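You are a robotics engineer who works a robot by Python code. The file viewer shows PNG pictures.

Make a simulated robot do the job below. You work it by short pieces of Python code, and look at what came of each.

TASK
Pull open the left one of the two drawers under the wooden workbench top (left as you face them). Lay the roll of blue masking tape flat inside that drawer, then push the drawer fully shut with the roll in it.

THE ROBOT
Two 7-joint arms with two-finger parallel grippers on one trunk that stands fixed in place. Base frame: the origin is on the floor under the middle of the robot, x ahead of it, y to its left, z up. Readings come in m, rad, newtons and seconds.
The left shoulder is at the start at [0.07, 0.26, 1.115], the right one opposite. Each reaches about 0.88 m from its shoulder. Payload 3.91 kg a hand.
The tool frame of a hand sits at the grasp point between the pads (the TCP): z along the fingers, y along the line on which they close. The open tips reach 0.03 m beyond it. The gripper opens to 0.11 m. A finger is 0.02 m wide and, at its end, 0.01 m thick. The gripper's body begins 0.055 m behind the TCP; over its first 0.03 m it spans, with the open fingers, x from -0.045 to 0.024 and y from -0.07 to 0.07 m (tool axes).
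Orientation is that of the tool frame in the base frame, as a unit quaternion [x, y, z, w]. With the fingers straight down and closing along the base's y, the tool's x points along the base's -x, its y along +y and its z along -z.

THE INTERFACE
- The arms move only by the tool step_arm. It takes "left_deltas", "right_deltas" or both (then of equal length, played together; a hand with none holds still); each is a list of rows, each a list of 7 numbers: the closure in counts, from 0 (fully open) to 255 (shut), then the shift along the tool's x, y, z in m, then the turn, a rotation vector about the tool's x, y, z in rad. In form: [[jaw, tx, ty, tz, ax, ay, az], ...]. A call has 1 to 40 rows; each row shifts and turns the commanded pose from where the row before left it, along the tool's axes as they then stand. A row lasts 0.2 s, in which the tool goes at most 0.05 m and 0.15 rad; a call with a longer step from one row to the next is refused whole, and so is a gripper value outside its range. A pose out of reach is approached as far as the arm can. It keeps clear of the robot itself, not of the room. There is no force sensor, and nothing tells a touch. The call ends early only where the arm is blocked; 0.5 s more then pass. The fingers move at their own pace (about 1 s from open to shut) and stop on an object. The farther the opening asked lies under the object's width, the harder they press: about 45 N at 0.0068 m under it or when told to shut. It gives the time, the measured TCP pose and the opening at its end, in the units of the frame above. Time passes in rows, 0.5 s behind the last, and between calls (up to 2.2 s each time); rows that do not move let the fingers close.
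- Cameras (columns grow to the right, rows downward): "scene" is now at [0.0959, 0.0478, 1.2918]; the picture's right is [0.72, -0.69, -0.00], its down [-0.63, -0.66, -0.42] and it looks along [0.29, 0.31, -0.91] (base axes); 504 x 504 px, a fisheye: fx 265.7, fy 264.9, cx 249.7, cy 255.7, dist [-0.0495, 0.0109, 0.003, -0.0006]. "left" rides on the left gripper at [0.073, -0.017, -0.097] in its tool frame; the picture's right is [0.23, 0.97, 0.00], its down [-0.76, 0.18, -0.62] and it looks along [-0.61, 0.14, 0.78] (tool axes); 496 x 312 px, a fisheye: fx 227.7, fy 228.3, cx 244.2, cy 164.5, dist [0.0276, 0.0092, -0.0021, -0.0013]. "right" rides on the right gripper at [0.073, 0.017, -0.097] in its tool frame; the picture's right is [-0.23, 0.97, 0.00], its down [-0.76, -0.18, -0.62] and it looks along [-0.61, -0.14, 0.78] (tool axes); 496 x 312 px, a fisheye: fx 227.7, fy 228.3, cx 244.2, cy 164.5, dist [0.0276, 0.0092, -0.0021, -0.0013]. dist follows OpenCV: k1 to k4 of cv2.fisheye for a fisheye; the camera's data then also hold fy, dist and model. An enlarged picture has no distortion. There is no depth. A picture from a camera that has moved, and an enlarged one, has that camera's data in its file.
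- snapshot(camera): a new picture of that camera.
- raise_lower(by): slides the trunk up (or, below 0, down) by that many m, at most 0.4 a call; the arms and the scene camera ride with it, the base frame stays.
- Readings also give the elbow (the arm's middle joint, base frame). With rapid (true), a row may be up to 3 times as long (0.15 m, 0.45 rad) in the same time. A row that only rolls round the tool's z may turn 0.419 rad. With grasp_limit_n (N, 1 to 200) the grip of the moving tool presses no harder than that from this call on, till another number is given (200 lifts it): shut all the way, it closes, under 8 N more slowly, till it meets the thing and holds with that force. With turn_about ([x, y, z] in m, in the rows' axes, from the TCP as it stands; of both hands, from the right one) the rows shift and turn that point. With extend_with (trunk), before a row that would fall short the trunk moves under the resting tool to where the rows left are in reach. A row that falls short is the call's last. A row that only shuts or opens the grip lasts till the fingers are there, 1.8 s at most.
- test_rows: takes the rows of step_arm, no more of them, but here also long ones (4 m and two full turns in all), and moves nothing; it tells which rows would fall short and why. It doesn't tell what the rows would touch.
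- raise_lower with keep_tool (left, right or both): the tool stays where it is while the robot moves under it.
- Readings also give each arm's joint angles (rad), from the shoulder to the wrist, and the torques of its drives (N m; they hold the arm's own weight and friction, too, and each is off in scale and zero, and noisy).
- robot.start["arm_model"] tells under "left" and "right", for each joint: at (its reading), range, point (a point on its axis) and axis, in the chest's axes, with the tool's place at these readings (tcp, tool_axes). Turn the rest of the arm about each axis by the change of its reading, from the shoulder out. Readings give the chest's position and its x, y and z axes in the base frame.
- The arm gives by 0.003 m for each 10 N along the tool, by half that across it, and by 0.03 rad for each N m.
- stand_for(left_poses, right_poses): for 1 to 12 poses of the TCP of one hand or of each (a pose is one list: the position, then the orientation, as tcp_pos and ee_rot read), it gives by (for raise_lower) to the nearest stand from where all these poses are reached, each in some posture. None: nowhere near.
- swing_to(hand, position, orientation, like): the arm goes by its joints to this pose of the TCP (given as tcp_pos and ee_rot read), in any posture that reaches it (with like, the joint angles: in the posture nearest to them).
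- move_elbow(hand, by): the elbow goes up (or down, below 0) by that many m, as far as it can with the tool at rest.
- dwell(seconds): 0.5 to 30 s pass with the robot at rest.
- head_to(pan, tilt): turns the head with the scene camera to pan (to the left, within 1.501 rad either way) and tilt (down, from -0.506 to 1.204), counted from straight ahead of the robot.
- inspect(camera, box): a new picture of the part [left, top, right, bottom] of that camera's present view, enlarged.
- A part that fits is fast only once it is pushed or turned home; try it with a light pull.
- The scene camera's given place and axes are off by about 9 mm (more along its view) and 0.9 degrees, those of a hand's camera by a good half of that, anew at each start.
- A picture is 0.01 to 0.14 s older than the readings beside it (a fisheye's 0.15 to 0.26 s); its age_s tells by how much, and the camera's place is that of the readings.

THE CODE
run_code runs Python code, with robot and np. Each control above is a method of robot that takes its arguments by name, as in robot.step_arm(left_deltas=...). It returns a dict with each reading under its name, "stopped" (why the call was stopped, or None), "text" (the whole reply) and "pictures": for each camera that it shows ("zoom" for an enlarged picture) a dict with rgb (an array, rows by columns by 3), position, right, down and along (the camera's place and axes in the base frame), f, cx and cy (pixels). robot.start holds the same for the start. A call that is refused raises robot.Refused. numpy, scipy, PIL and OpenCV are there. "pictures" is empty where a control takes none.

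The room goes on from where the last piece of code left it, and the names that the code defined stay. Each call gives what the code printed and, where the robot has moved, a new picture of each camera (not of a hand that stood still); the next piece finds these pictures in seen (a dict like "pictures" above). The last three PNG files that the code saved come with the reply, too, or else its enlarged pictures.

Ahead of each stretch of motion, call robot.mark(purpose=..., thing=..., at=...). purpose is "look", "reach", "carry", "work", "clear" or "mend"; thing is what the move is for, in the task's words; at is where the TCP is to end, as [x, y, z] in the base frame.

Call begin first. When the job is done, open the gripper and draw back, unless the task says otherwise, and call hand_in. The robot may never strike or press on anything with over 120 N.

Request:
begin()

```text
The code runs in /workdir/runs/start0.
time: 0.0
left_tcp_pos: [0.5688, 0.3081, 1.1315]
left_ee_rot: [-0.001, 1.0, 0.0, 0.0]
left_grip_width: 0.1099
left_joint angles: [2.405, 0.367, -2.332, 1.299, -1.459, 0.831, 2.244]
left_joint torques: [17.75, -4.28, 4.43, -4.35, -0.15, -0.03, -0.31]
left_elbow: [0.3266, 0.3735, 1.367]
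right_tcp_pos: [0.3728, -0.1027, 1.2108]
right_ee_rot: [0.0, 1.0, 0.001, 0.0]
right_grip_width: 0.1099
right_joint angles: [2.836, 0.225, -2.075, 1.895, -0.958, 1.105, -3.007]
right_joint torques: [10.8, 2.9, 2.53, -5.0, -0.02, -0.03, -0.06]
right_elbow: [0.1963, -0.3167, 1.4683]
trunk travel left (down, up): [-0.625, 0.315]
chest position: [0.0001, 0.0005, 1.1151]
chest axes: [[1.0, 0.0004, -0.0002], [-0.0004, 1.0, -0.0001], [0.0002, 0.0001, 1.0]]
head pan, tilt: [0.806, 1.134]
at 0 s; pictures: scene, right, left
```

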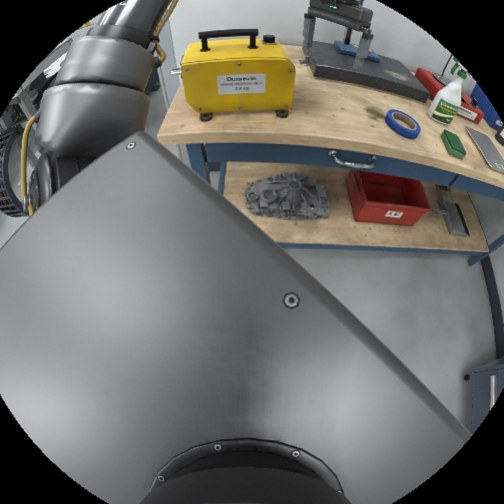

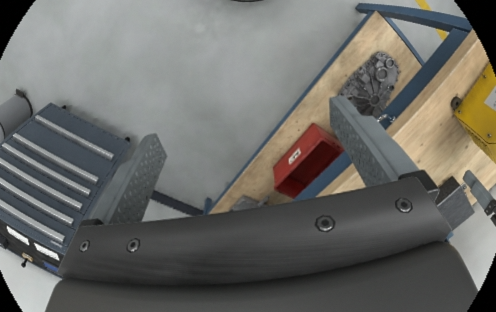

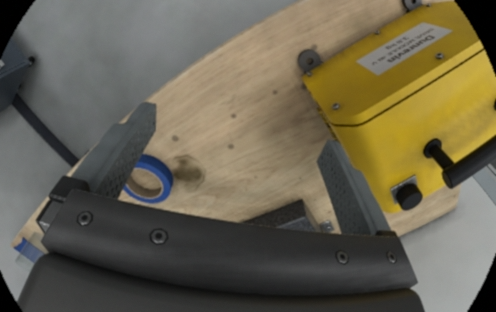

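```python
import json, os
s=robot.start
print(s.keys())
for k,v in s.items():
    if k not in('pictures','text'): print(k,v)
for c,p in s['pictures'].items():
    print(c,{k:(v if k!='rgb' else v.shape) for k,v in p.items()})
print(os.listdir('.'))
r=robot.inspect(camera='scene',box=[250,60,504,314])
print({k:(v if k!='rgb' else v.shape) for k,v in r['pictures']['zoom'].items()})
print(r['text'])
```

```text
dict_keys(['stopped', 'text', 'time', 'left_tcp_pos', 'left_ee_rot', 'left_grip_width', 'left_joint angles', 'left_joint torques', 'left_elbow', 'right_tcp_pos', 'right_ee_rot', 'right_grip_width', 'right_joint angles', 'right_joint torques', 'right_elbow', 'trunk travel left (down, up)', 'chest position', 'chest axes', 'head pan, tilt', 'pictures', 'arm_model'])
stopped None
time 0.0
left_tcp_pos [0.5688, 0.3081, 1.1315]
left_ee_rot [-0.001, 1.0, 0.0, 0.0]
left_grip_width 0.1099
left_joint angles [2.405, 0.367, -2.332, 1.299, -1.459, 0.831, 2.244]
left_joint torques [17.75, -4.28, 4.43, -4.35, -0.15, -0.03, -0.31]
left_elbow [0.3266, 0.3735, 1.367]
right_tcp_pos [0.3728, -0.1027, 1.2108]
right_ee_rot [0.0, 1.0, 0.001, 0.0]
right_grip_width 0.1099
right_joint angles [2.836, 0.225, -2.075, 1.895, -0.958, 1.105, -3.007]
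right_joint torques [10.8, 2.9, 2.53, -5.0, -0.02, -0.03, -0.06]
right_elbow [0.1963, -0.3167, 1.4683]
trunk travel left (down, up) [-0.625, 0.315]
chest position [0.0001, 0.0005, 1.1151]
chest axes [[1.0, 0.0004, -0.0002], [-0.0004, 1.0, -0.0001], [0.0002, 0.0001, 1.0]]
head pan, tilt [0.806, 1.134]
arm_model {'left': {'at': [2.40506, 0.36687, -2.33124, 1.29887, -1.45997, 0.83147, 2.2438], 'range': [[-1.15192, 2.96706], [-0.40143, 2.56563], [-2.56563, 2.56563], [0.03491, 2.51327], [-1.46608, 1.46608], [-2.00713, 2.00713], [-3.00197, 3.00197]], 'point': [[0.0698, 0.1877, 0.0001], [0.0698, 0.2601, 0.0001], [0.141, 0.3008, 0.0786], [0.3283, 0.3748, 0.2534], [0.5336, 0.2623, 0.259], [0.5693, 0.3072, 0.2067], [0.5692, 0.3072, 0.1517]], 'axis': [[0.0, -1.0, -0.0001], [-0.7409, 0.0, 0.6717], [-0.627, -0.3586, -0.6916], [0.3707, 0.6435, -0.6697], [-0.4199, -0.5271, -0.7388], [-0.7823, 0.6229, 0.0002], [0.0003, 0.0, 1.0]], 'slides': [False, False, False, False, False, False, False], 'tcp': [0.5692, 0.3072, 0.0167], 'tool_axes': [[-1.0, -0.0006, 0.0003], [-0.0006, 1.0, 0.0], [-0.0003, 0.0, -1.0]]}, 'right': {'at': [2.83581, 0.22602, -2.07589, 1.8949, -0.95766, 1.10532, -3.00773], 'range': [[-1.15192, 2.96706], [-0.40143, 2.56563], [-2.56563, 2.56563], [0.03491, 2.51327], [-1.46608, 1.46608], [-2.00713, 2.00713], [-3.00197, 3.00197]], 'point': [[0.0698, -0.1879, 0.0001], [0.0698, -0.2602, 0.0001], [0.1031, -0.2857, 0.1056], [0.1969, -0.3186, 0.353], [0.3035, -0.1126, 0.3212], [0.3722, -0.1032, 0.2865], [0.3723, -0.1032, 0.2315]], 'axis': [[0.0, -1.0, -0.0001], [0.9537, 0.0, -0.3009], [0.2932, -0.2241, 0.9294], [-0.8019, 0.4716, 0.3667], [0.4437, 0.0591, 0.8942], [-0.1343, 0.9909, 0.0011], [0.0011, 0.0013, -1.0]], 'slides': [False, False, False, False, False, False, False], 'tcp':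 [0.3724, -0.103, 0.0965], 'tool_axes': [[-1.0, -0.0009, -0.0011], [-0.0009, 1.0, 0.0013], [0.0011, 0.0013, -1.0]]}}
scene {'position': array([0.0959, 0.0478, 1.2918]), 'right': array([ 7.226e-01, -6.912e-01, -1.000e-04]), 'down': array([-0.6266, -0.655 , -0.4222]), 'along': array([ 0.2918,  0.3051, -0.9065]), 'f': 265.7, 'cx': 249.7, 'cy': 255.7, 'fy': 264.9, 'dist': array([-0.0495,  0.0109,  0.003 , -0.0006]), 'model': 'fisheye', 'age_s': 0.2, 'rgb': (504, 504, 3)}
right {'position': array([ 0.298 , -0.0859,  1.3097]), 'right': array([0.2269, 0.9739, 0.0012]), 'down': array([ 0.7604, -0.1779,  0.6246]), 'along': array([ 0.6085, -0.1409, -0.7809]), 'f': 227.7, 'cx': 244.2, 'cy': 164.5, 'fy': 228.3, 'dist': array([ 0.0276,  0.0092, -0.0021, -0.0013]), 'model': 'fisheye', 'age_s': 0.25, 'rgb': (312, 496, 3)}
left {'position': array([0.4967, 0.2908, 1.2287]), 'right': array([-2.283e-01,  9.736e-01, -2.000e-04]), 'down': array([0.7616, 0.1787, 0.6229]), 'along': array([ 0.6065,  0.1421, -0.7822]), 'f': 227.7, 'cx': 244.2, 'cy': 164.5, 'fy': 228.3, 'dist': array([ 0.0276,  0.0092, -0.0021, -0.0013]), 'model': 'fisheye', 'age_s': 0.249, 'rgb': (312, 496, 3)}
['now.json', '.link', '.new', '.mark', '.shown', 'printed.txt', 'pics']
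{'position': array([0.0959, 0.0478, 1.2918]), 'right': array([ 7.226e-01, -6.912e-01, -1.000e-04]), 'down': array([-0.6266, -0.655 , -0.4222]), 'along': array([ 0.2918,  0.3051, -0.9065]), 'f': 200.9, 'cx': 73.0, 'cy': 430.6, 'age_s': 0.2, 'rgb': (504, 504, 3)}
0.76 times; it has an f, cx and cy of its own
at 0 s; pictures: 002_zoom.png
```

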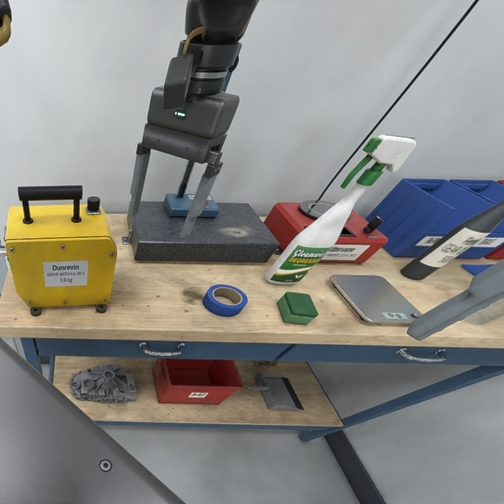

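```python
import cv2
from PIL import Image
from scipy.spatial.transform import Rotation as R
def ray(p,u,v):
    f=p['f']; fy=p.get('fy',f)
    x=(u-p['cx'])/f; y=(v-p['cy'])/fy
    if p.get('model')=='fisheye':
        td=np.hypot(x,y); k=p['dist']; t=td
        for _ in range(30):
            t2=t*t
            g=t*(1+k[0]*t2+k[1]*t2**2+k[2]*t2**3+k[3]*t2**4)-td
            dg=1+3*k[0]*t2+5*k[1]*t2**2+7*k[2]*t2**3+9*k[3]*t2**4
            t-=g/dg
        d=np.array([np.sin(t)*x/max(td,1e-9),np.sin(t)*y/max(td,1e-9),np.cos(t)])
    else:
        d=np.array([x,y,1.])
    w=d[0]*np.array(p['right'])+d[1]*np.array(p['down'])+d[2]*np.array(p['along'])
    return np.array(p['position']),w/np.linalg.norm(w)
def proj(p,X):
    d=np.array(X,float)-p['position']
    x,y,z=d@p['right'],d@p['down'],d@p['along']
    f=p['f']; fy=p.get('fy',f)
    if p.get('model')=='fisheye':
        r=np.hypot(x,y); t=np.arctan2(r,z); k=p['dist']; t2=t*t
        td=t*(1+k[0]*t2+k[1]*t2**2+k[2]*t2**3+k[3]*t2**4)
        return np.array([p['cx']+f*td*x/r,p['cy']+fy*td*y/r])
    return np.array([p['cx']+f*x/z,p['cy']+fy*y/z])
def onz(p,u,v,z):
    o,d=ray(p,u,v); return o+d*(z-o[2])/d[2]
def tri(obs):
    A=np.zeros((3,3)); b=np.zeros(3); rs=[]
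    for p,u,v in obs:
        o,d=ray(p,u,v); M=np.eye(3)-np.outer(d,d); A+=M; b+=M@o; rs.append((o,M))
    X=np.linalg.solve(A,b)
    return X,[round(float(np.linalg.norm(M@(X-o))),4) for o,M in rs]
def save(p,name,scale=1):
    im=Image.fromarray(p['rgb'] if isinstance(p,dict) else p)
    if scale!=1: im=im.resize((int(im.width*scale),int(im.height*scale)),Image.LANCZOS)
    im.save(name)
def zoom(cam,box):
    return robot.inspect(camera=cam,box=box)['pictures']['zoom']
S0=robot.start['pictures']
Z0={}
Z0['s_tape']=zoom('scene',[360,85,450,175])
Z0['s_handle']=zoom('scene',[310,115,400,205])
Z0['l_tape']=zoom('left',[105,135,195,225])
Z0['r_handle']=zoom('right',[340,70,430,160])
Z0['l_yel']=zoom('left',[280,0,440,160])
Z0['r_all']=zoom('right',[200,0,496,230])
robot.mark(purpose='look',thing='left drawer and blue masking tape',at=[0.5688,0.3081,1.1315])
r=robot.head_to(pan=0.35,tilt=0.80)
print(r['text'])
for k in ['s_tape','l_tape','r_handle']: save(Z0[k],k+'.png')
```

```text
time: 1.3
left_tcp_pos: [0.569, 0.3079, 1.1314]
left_ee_rot: [0.0, 1.0, 0.0, 0.0]
left_grip_width: 0.1099
left_joint angles: [2.405, 0.367, -2.332, 1.299, -1.459, 0.831, 2.244]
left_joint torques: [18.23, -3.81, 4.69, -4.53, -0.22, -0.08, -0.35]
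left_elbow: [0.3288, 0.3773, 1.3702]
right_tcp_pos: [0.3728, -0.1028, 1.2108]
right_ee_rot: [0.001, 1.0, 0.001, 0.0]
right_grip_width: 0.1099
right_joint angles: [2.836, 0.225, -2.075, 1.895, -0.958, 1.105, -3.007]
right_joint torques: [10.62, 2.7, 2.58, -5.04, -0.05, -0.01, -0.07]
right_elbow: [0.1989, -0.3205, 1.467]
trunk travel left (down, up): [-0.625, 0.315]
chest position: [0.0001, 0.0005, 1.1151]
chest axes: [[1.0, 0.0, -0.0002], [0.0, 1.0, -0.0001], [0.0002, 0.0001, 1.0]]
head pan, tilt: [0.353, 0.801]
at 1 s; pictures: scene, s_tape.png, l_tape.png, r_handle.png
```

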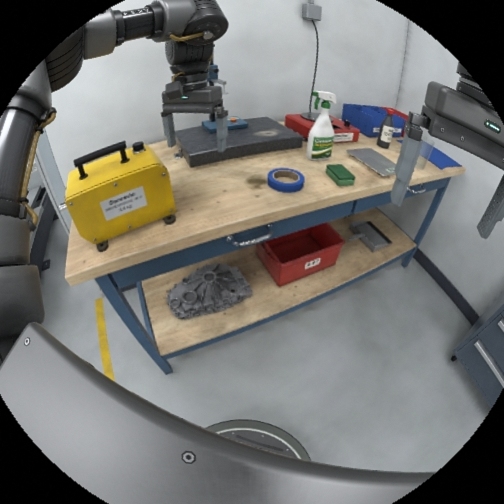

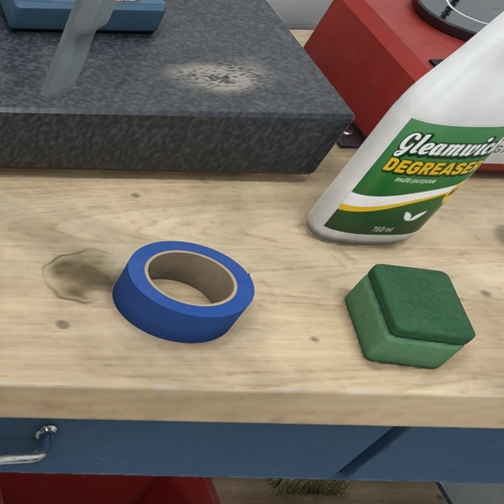

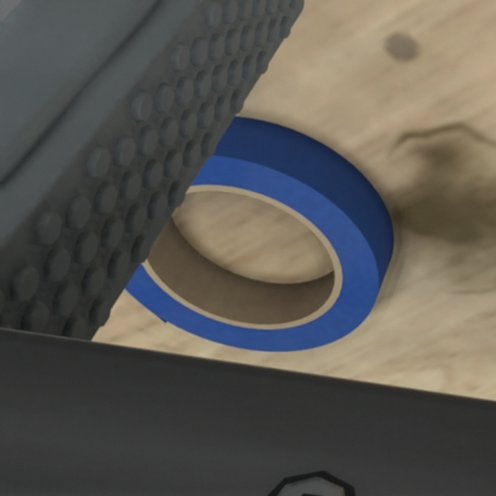

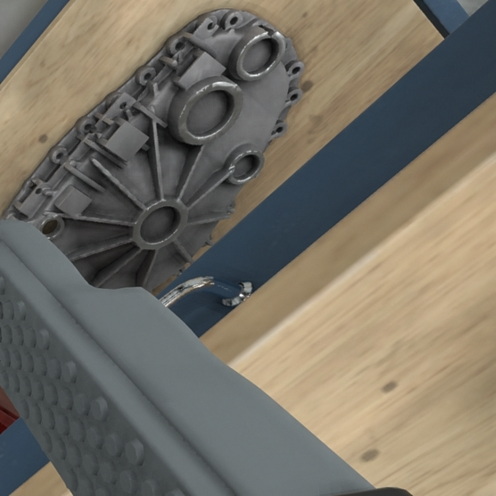

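```python
S1=seen['scene']
print({k:(v if k!='rgb' else v.shape) for k,v in S1.items()})
Z1={}
Z1['handle']=zoom('scene',[205,195,290,280])
Z1['tape']=zoom('scene',[243,138,328,223])
Z1['drawer']=zoom('scene',[90,110,370,390])
for k in Z1: save(Z1[k],'z1_'+k+'.png',2)
for k in Z1: print(k,Z1[k]['f'],Z1[k]['cx'],Z1[k]['cy'],Z1[k]['along'])
```

```text
{'position': array([0.1343, 0.0309, 1.318 ]), 'right': array([ 0.3445, -0.9388,  0.    ]), 'down': array([-0.674 , -0.2473, -0.6961]), 'along': array([ 0.6535,  0.2398, -0.7179]), 'f': 265.7, 'cx': 249.7, 'cy': 255.7, 'fy': 264.9, 'dist': array([-0.0495,  0.0109,  0.003 , -0.0006]), 'model': 'fisheye', 'age_s': 0.204, 'rgb': (504, 504, 3)}
handle 1528.3 264.9 361.6 [ 0.6535  0.2398 -0.7179]
tape 1341.2 47.6 670.7 [ 0.6535  0.2398 -0.7179]
drawer 353.5 296.6 265.3 [ 0.6535  0.2398 -0.7179]
at 1 s; pictures: z1_handle.png, z1_tape.png, z1_drawer.png
```

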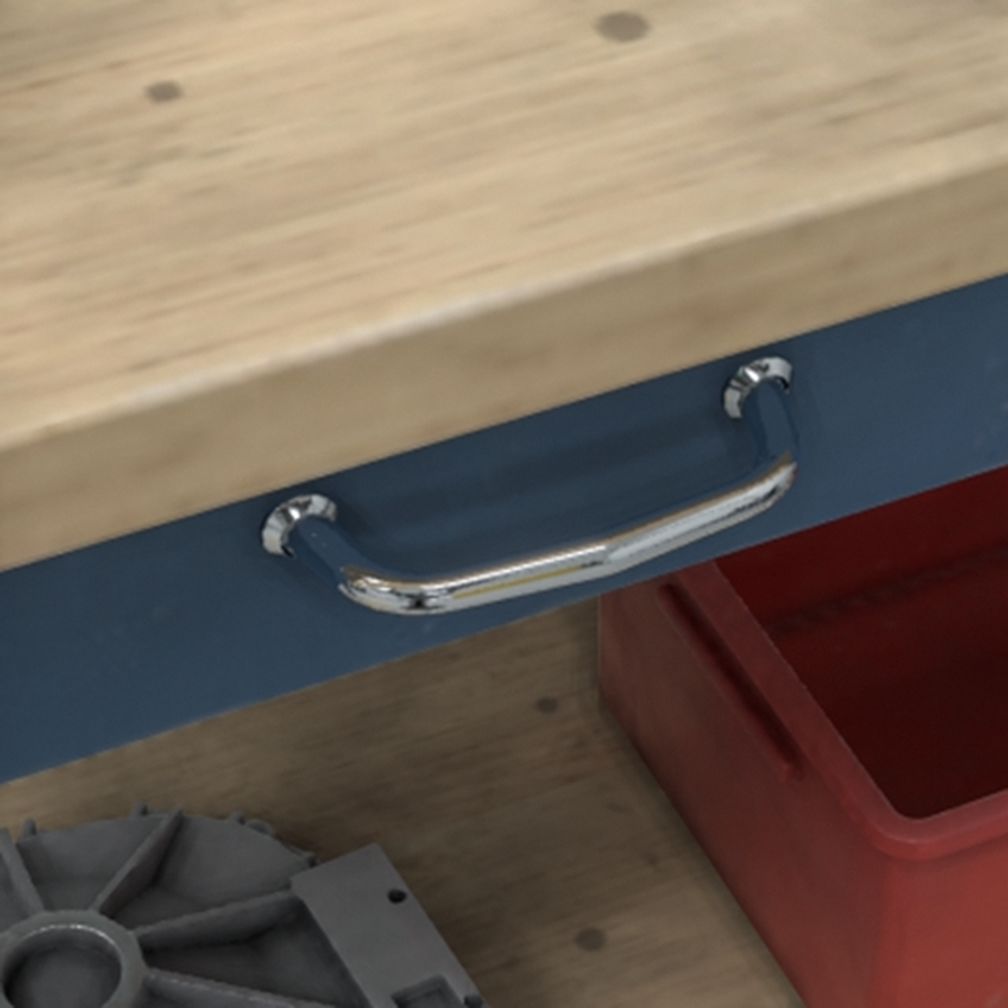

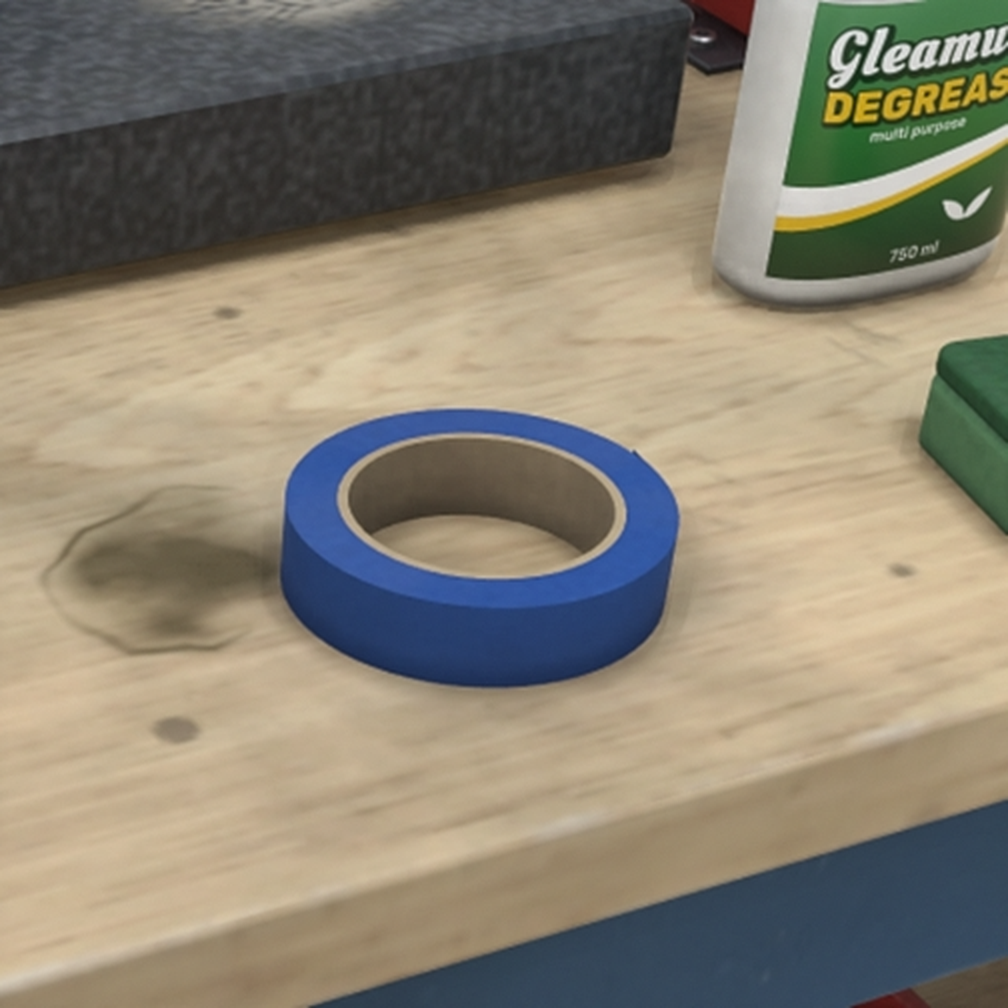

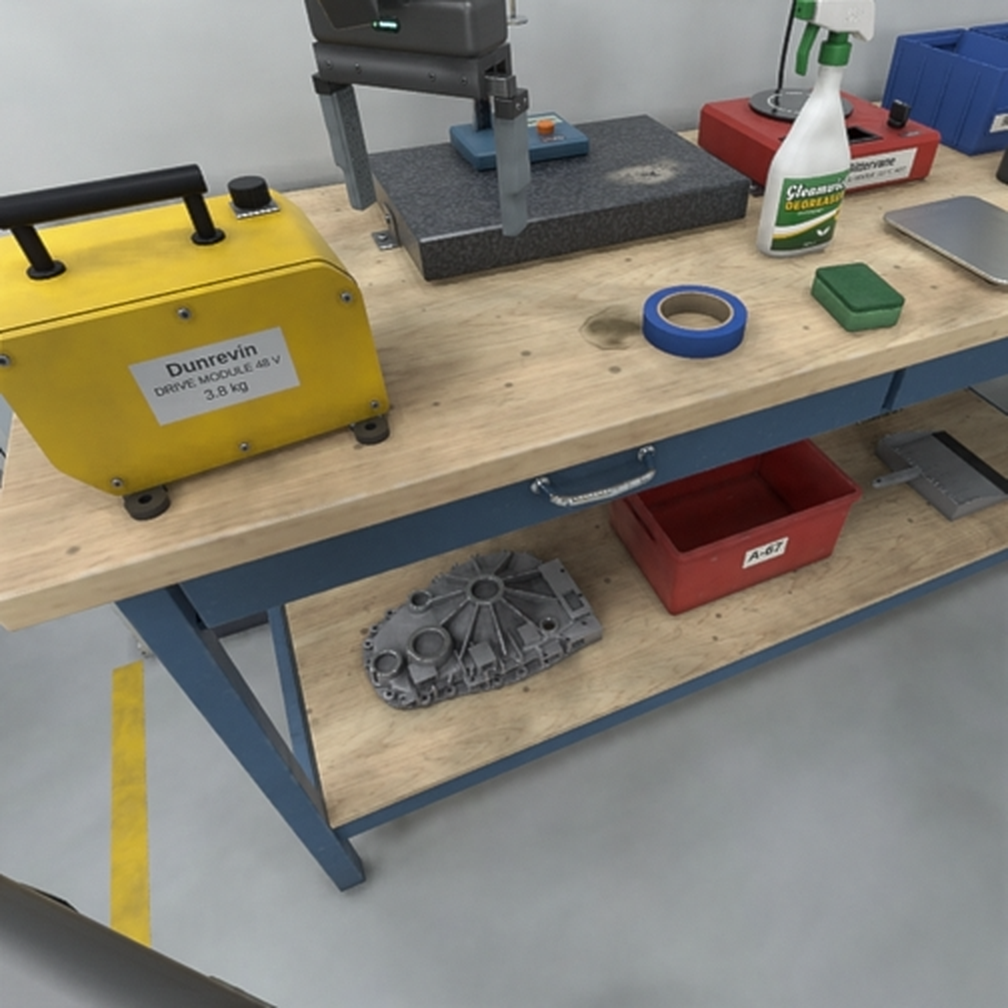

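```python
Z1['l_mid']=zoom('left',[120,20,340,240])
Z1['r_mid']=zoom('right',[340,20,496,176])
Z1['s_mid']=zoom('scene',[155,130,325,300])
for k in ['l_mid','r_mid','s_mid']: save(Z1[k],'z1_'+k+'.png',2); print(Z1[k]['rgb'].shape)
```

```text
(496, 496, 3)
(496, 496, 3)
(504, 504, 3)
at 1 s; pictures: z1_l_mid.png, z1_r_mid.png, z1_s_mid.png
```

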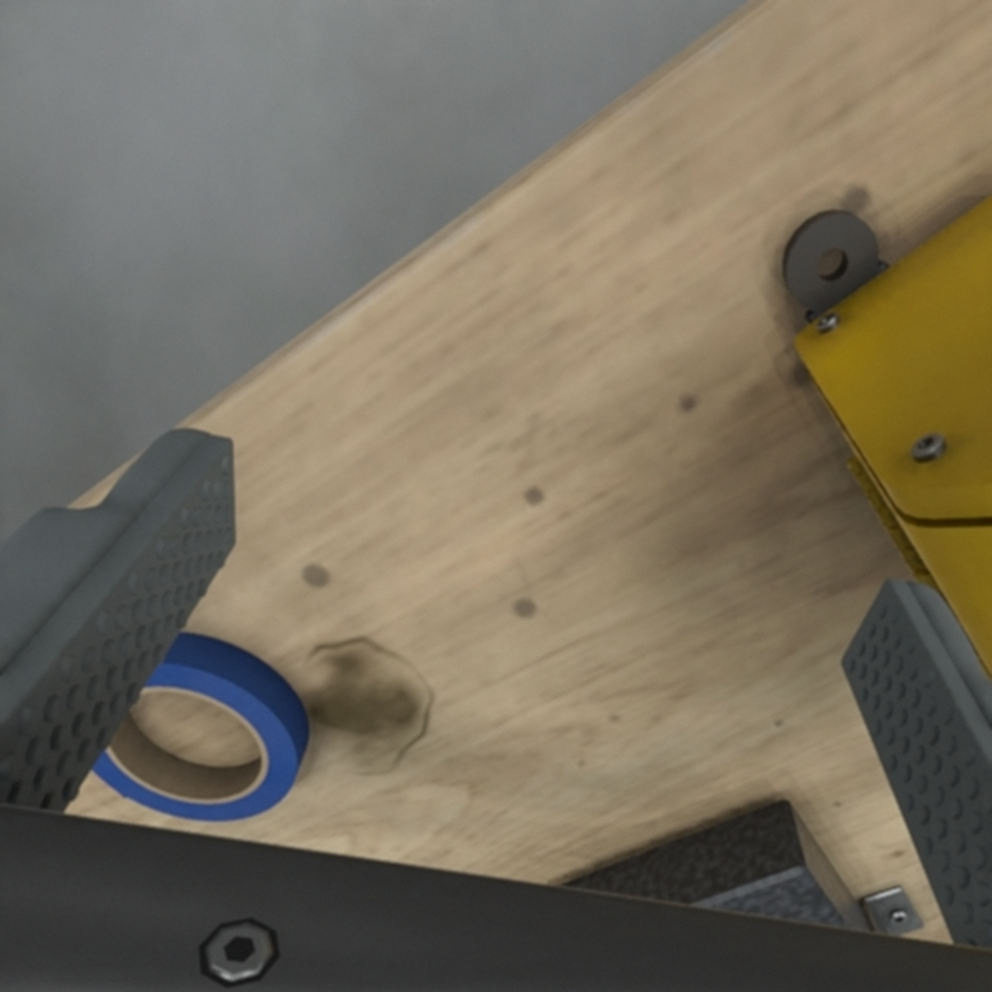

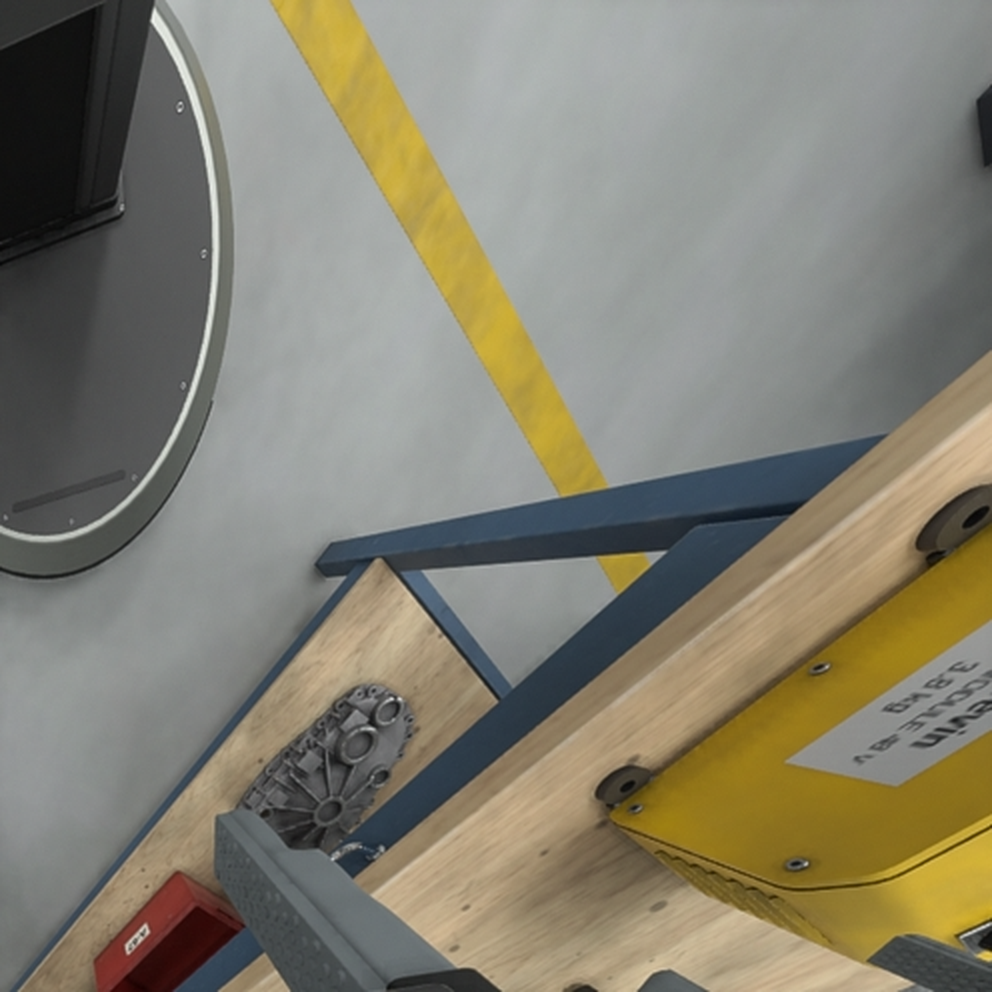

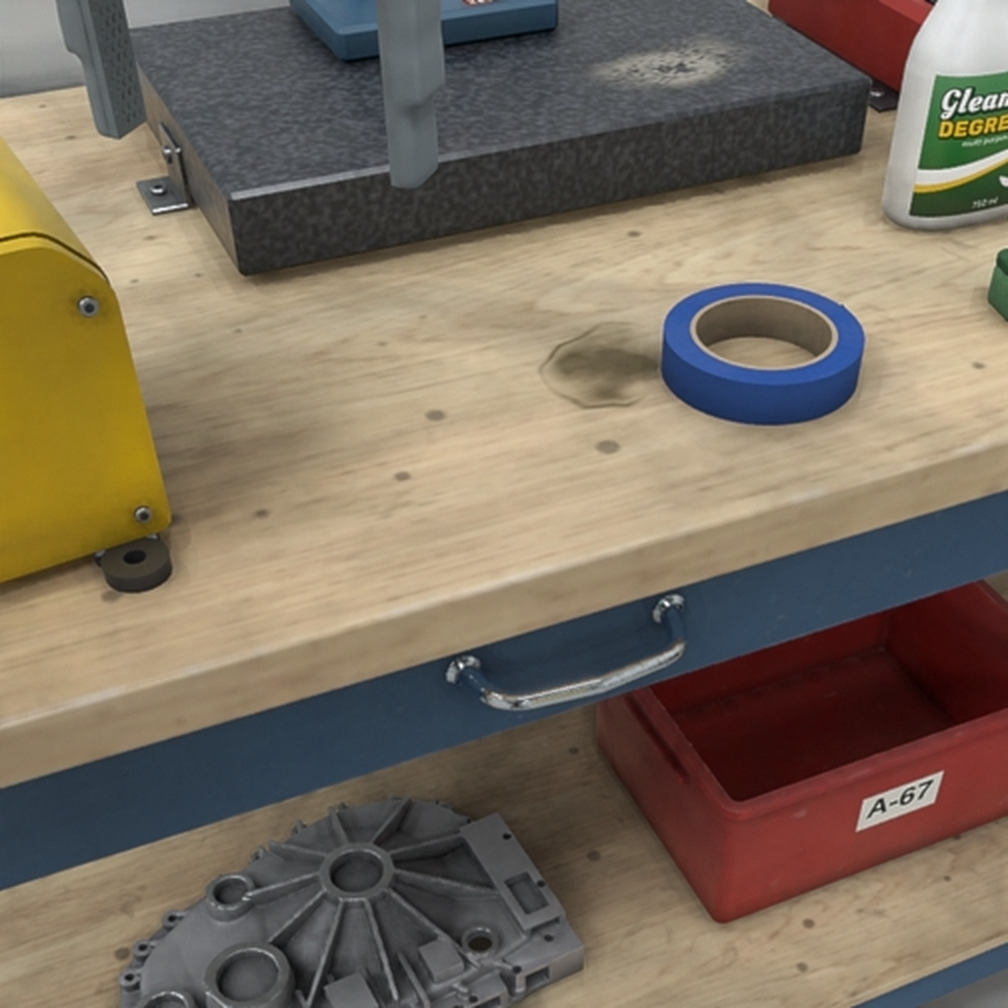

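```python
def o2(p,u,v,s=2): return (p,(u+0.5)/s-0.5,(v+0.5)/s-0.5)
L,Rr,Sm=Z1['l_mid'],Z1['r_mid'],Z1['s_mid']
pts={'k_big':[(Sm,607,446),(L,316,575)],
 'k2':[(Sm,435,414),(L,525,608)],
 'k3':[(Sm,402,476),(L,534,495),(Rr,455,948)],
 'k4':[(Sm,261,513),(L,688,403),(Rr,544,853)],
 'screw_lo':[(Sm,143,514),(L,826,322),(Rr,636,808)],
 'screw_hi':[(Sm,87,306),(L,929,447),(Rr,797,863)],
 'foot':[(Sm,135,556),(L,832,263),(Rr,628,787)],
 'bracket':[(Sm,158,188),(L,898,915)],
 'granite':[(Sm,243,274),(L,788,801)],
 'tapeend':[(Sm,843,305),(L,126,798)],
 'hub':[(Sm,358,872),(Rr,329,810)],
}
for k,v in pts.items():
    print(k,*tri([o2(*a) for a in v]))
    if len(v)==3:
        for i,j in[(0,1),(0,2),(1,2)]: print('    ',i,j,*tri([o2(*v[i]),o2(*v[j])]))
print('handle left base',tri([o2(Z1['handle'],303,528),(Z0['r_handle'],237,294)]))
print('hub',tri([o2(Sm,358,872),(Z0['r_handle'],161,223)]))
```

```text
k_big [0.7102844  0.22275385 0.92177272] [0.0031, 0.0031]
k2 [0.70227123 0.3152858  0.92655838] [0.0023, 0.0023]
k3 [0.671487   0.30682435 0.91423703] [0.0114, 0.018, 0.0275]
     0 1 [0.64813693 0.30878455 0.92453207] [0.0016, 0.0016]
     0 2 [0.78713687 0.38274967 0.82548002] [0.0053, 0.0053]
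     1 2 [0.67220475 0.30049026 0.91823659] [0.0224, 0.0224]
k4 [0.60288074 0.36077581 0.91113729] [0.008, 0.0019, 0.008]
     0 1 [0.59678091 0.35844109 0.92515385] [0.0002, 0.0002]
     0 2 [0.60512667 0.36169623 0.90975543] [0.0079, 0.0079]
     1 2 [0.60656914 0.36462592 0.89713842] [0.0008, 0.0008]
screw_lo [0.55662607 0.39315406 0.93422855] [0.0076, 0.0008, 0.0078]
     0 1 [0.55330246 0.39035049 0.94605733] [0.0008, 0.0008]
     0 2 [0.55647747 0.39232107 0.93466126] [0.0077, 0.0077]
     1 2 [0.5591375  0.39841719 0.92055568] [0.0003, 0.0003]
screw_hi [0.55659074 0.39348916 1.038056  ] [0.0071, 0.0004, 0.0073]
     0 1 [0.55283378 0.38952666 1.04821079] [0.0012, 0.0012]
     0 2 [0.55562306 0.39203543 1.03882209] [0.0072, 0.0072]
     1 2 [0.56025902 0.40068493 1.02566789] [0.0001, 0.0001]
foot [0.54133618 0.39118287 0.92161544] [0.0074, 0.0015, 0.0077]
     0 1 [0.53834778 0.38878079 0.93326573] [0.0005, 0.0005]
     0 2 [0.54227819 0.39118199 0.92108321] [0.0075, 0.0075]
     1 2 [0.5431164  0.39605144 0.9082764 ] [0.0011, 0.0011]
bracket [0.8274915  0.55006985 0.96180753] [0.0, 0.0]
granite [0.77209767 0.46487591 0.9467697 ] [0.0016, 0.0016]
tapeend [0.8608739  0.13494852 0.93920728] [0.0049, 0.0049]
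hub [0.80182598 0.46786188 0.35422056] [0.0139, 0.0139]
handle left base (array([0.63316542, 0.26953592, 0.80928104]), [0.0076, 0.0076])
hub (array([0.80641212, 0.47225434, 0.34986023]), [0.0117, 0.0117])
at 1 s; pictures: none, as the robot has not moved
```

```python
from PIL import ImageDraw
def pose(r,h): return np.array(r[h+'_tcp_pos']),R.from_quat(r[h+'_ee_rot'])
last=r
def draw_fingers(p,hand,r,name,s=2):
    P,Q=pose(r,hand); w=r[hand+'_grip_width']/2
    im=Image.fromarray(p['rgb']).resize((p['rgb'].shape[1]*s,p['rgb'].shape[0]*s),Image.LANCZOS); d=ImageDraw.Draw(im)
    for sg in(1,-1):
        c=[(-.01,w,.03),(.01,w,.03),(.01,w+.01,.03),(-.01,w+.01,.03),(-.01,w,.03),(-.01,w,-.03),(.01,w,-.03),(.01,w,.03)]
        pp=[tuple((proj(p,P+Q.apply([x,sg*y,z]))+.5)*s-.5) for x,y,z in c]
        d.line(pp,fill=(255,0,0),width=1)
    im.save(name)
Z1['s_lf']=zoom('scene',[150,80,240,170])
Z1['s_rf']=zoom('scene',[380,130,504,254])
Z1['l_f']=zoom('left',[90,0,400,310])
draw_fingers(Z1['s_lf'],'left',last,'a.png')
draw_fingers(Z1['s_rf'],'right',last,'b.png')
draw_fingers(Z1['l_f'],'left',last,'c.png')
```

```text
at 1 s; pictures: a.png, b.png, c.png
```

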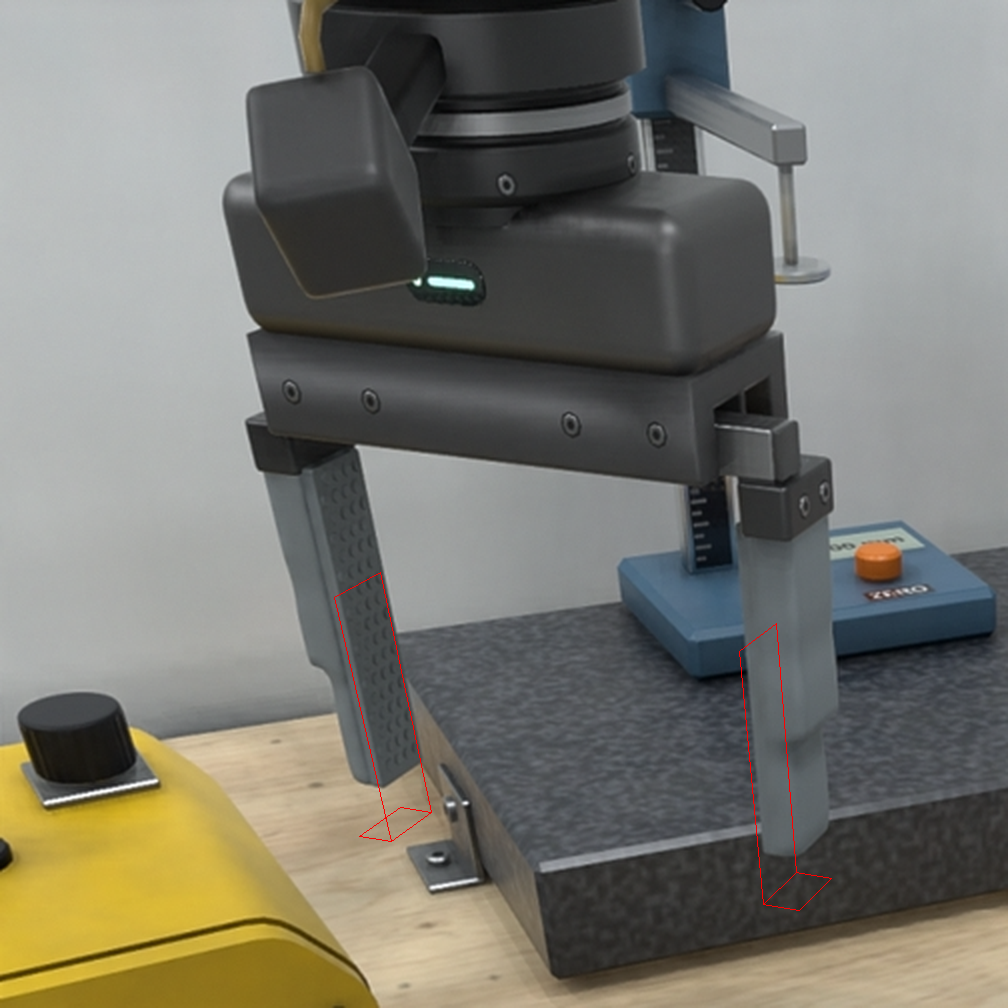

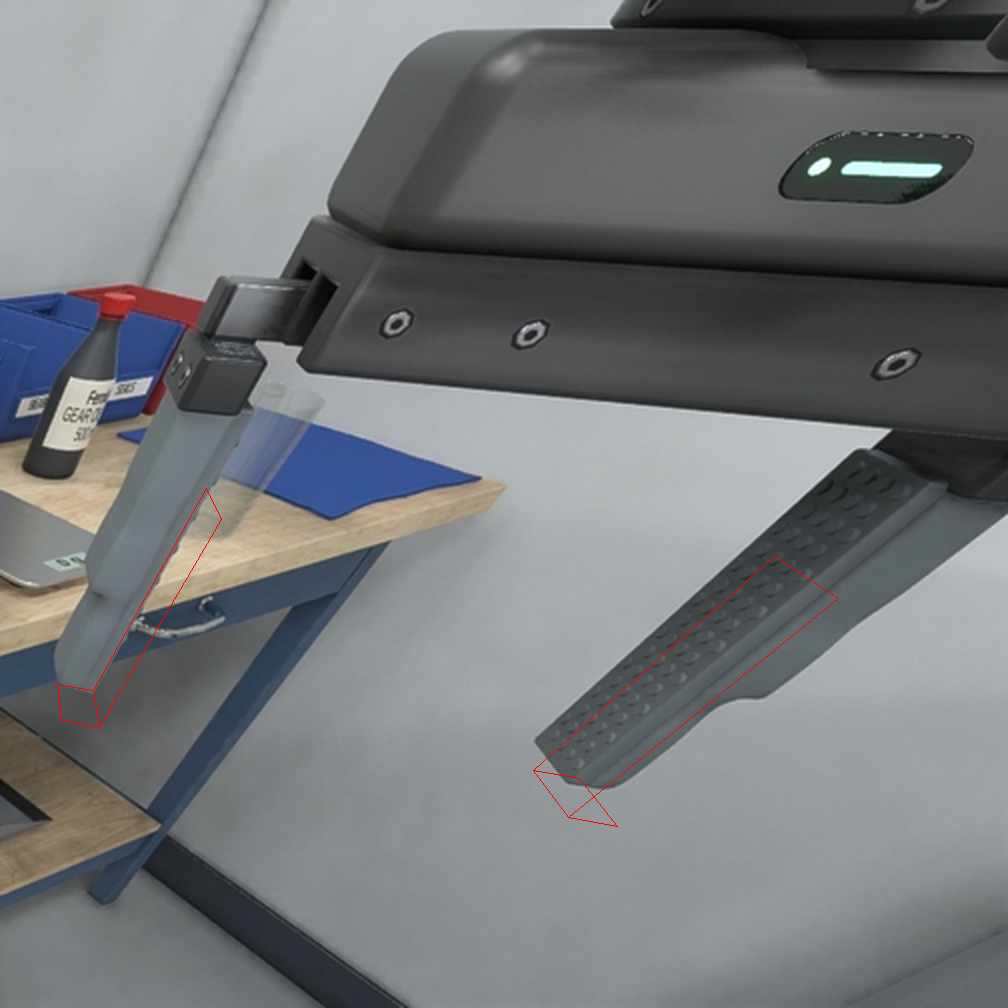

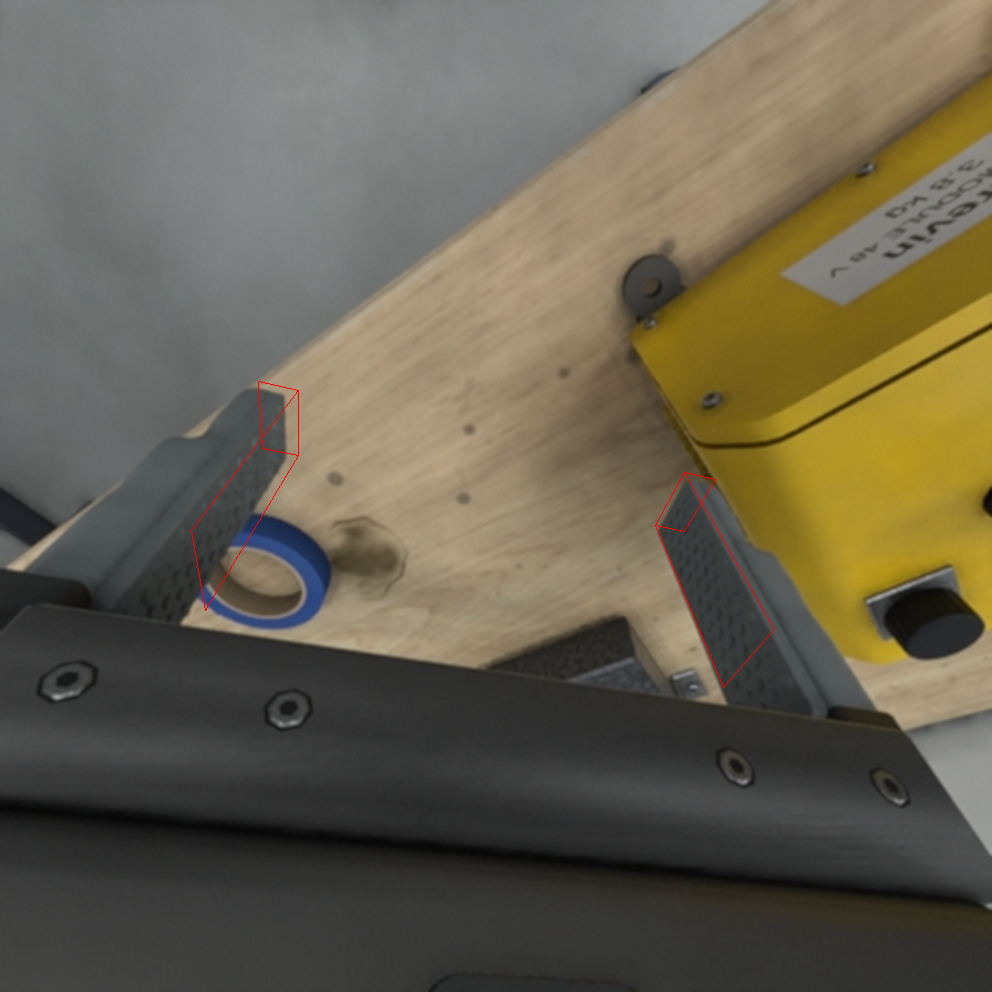

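```python
Z1['r_f']=zoom('right',[70,0,420,310])
draw_fingers(Z1['r_f'],'right',last,'c.png')
Z1['s_left']=zoom('scene',[55,170,265,380])
save(Z1['s_left'],'a.png',2)
Z1['r_bin']=zoom('right',[200,90,350,240])
save(Z1['r_bin'],'b.png',2)
```

```text
at 1 s; pictures: c.png, a.png, b.png
```

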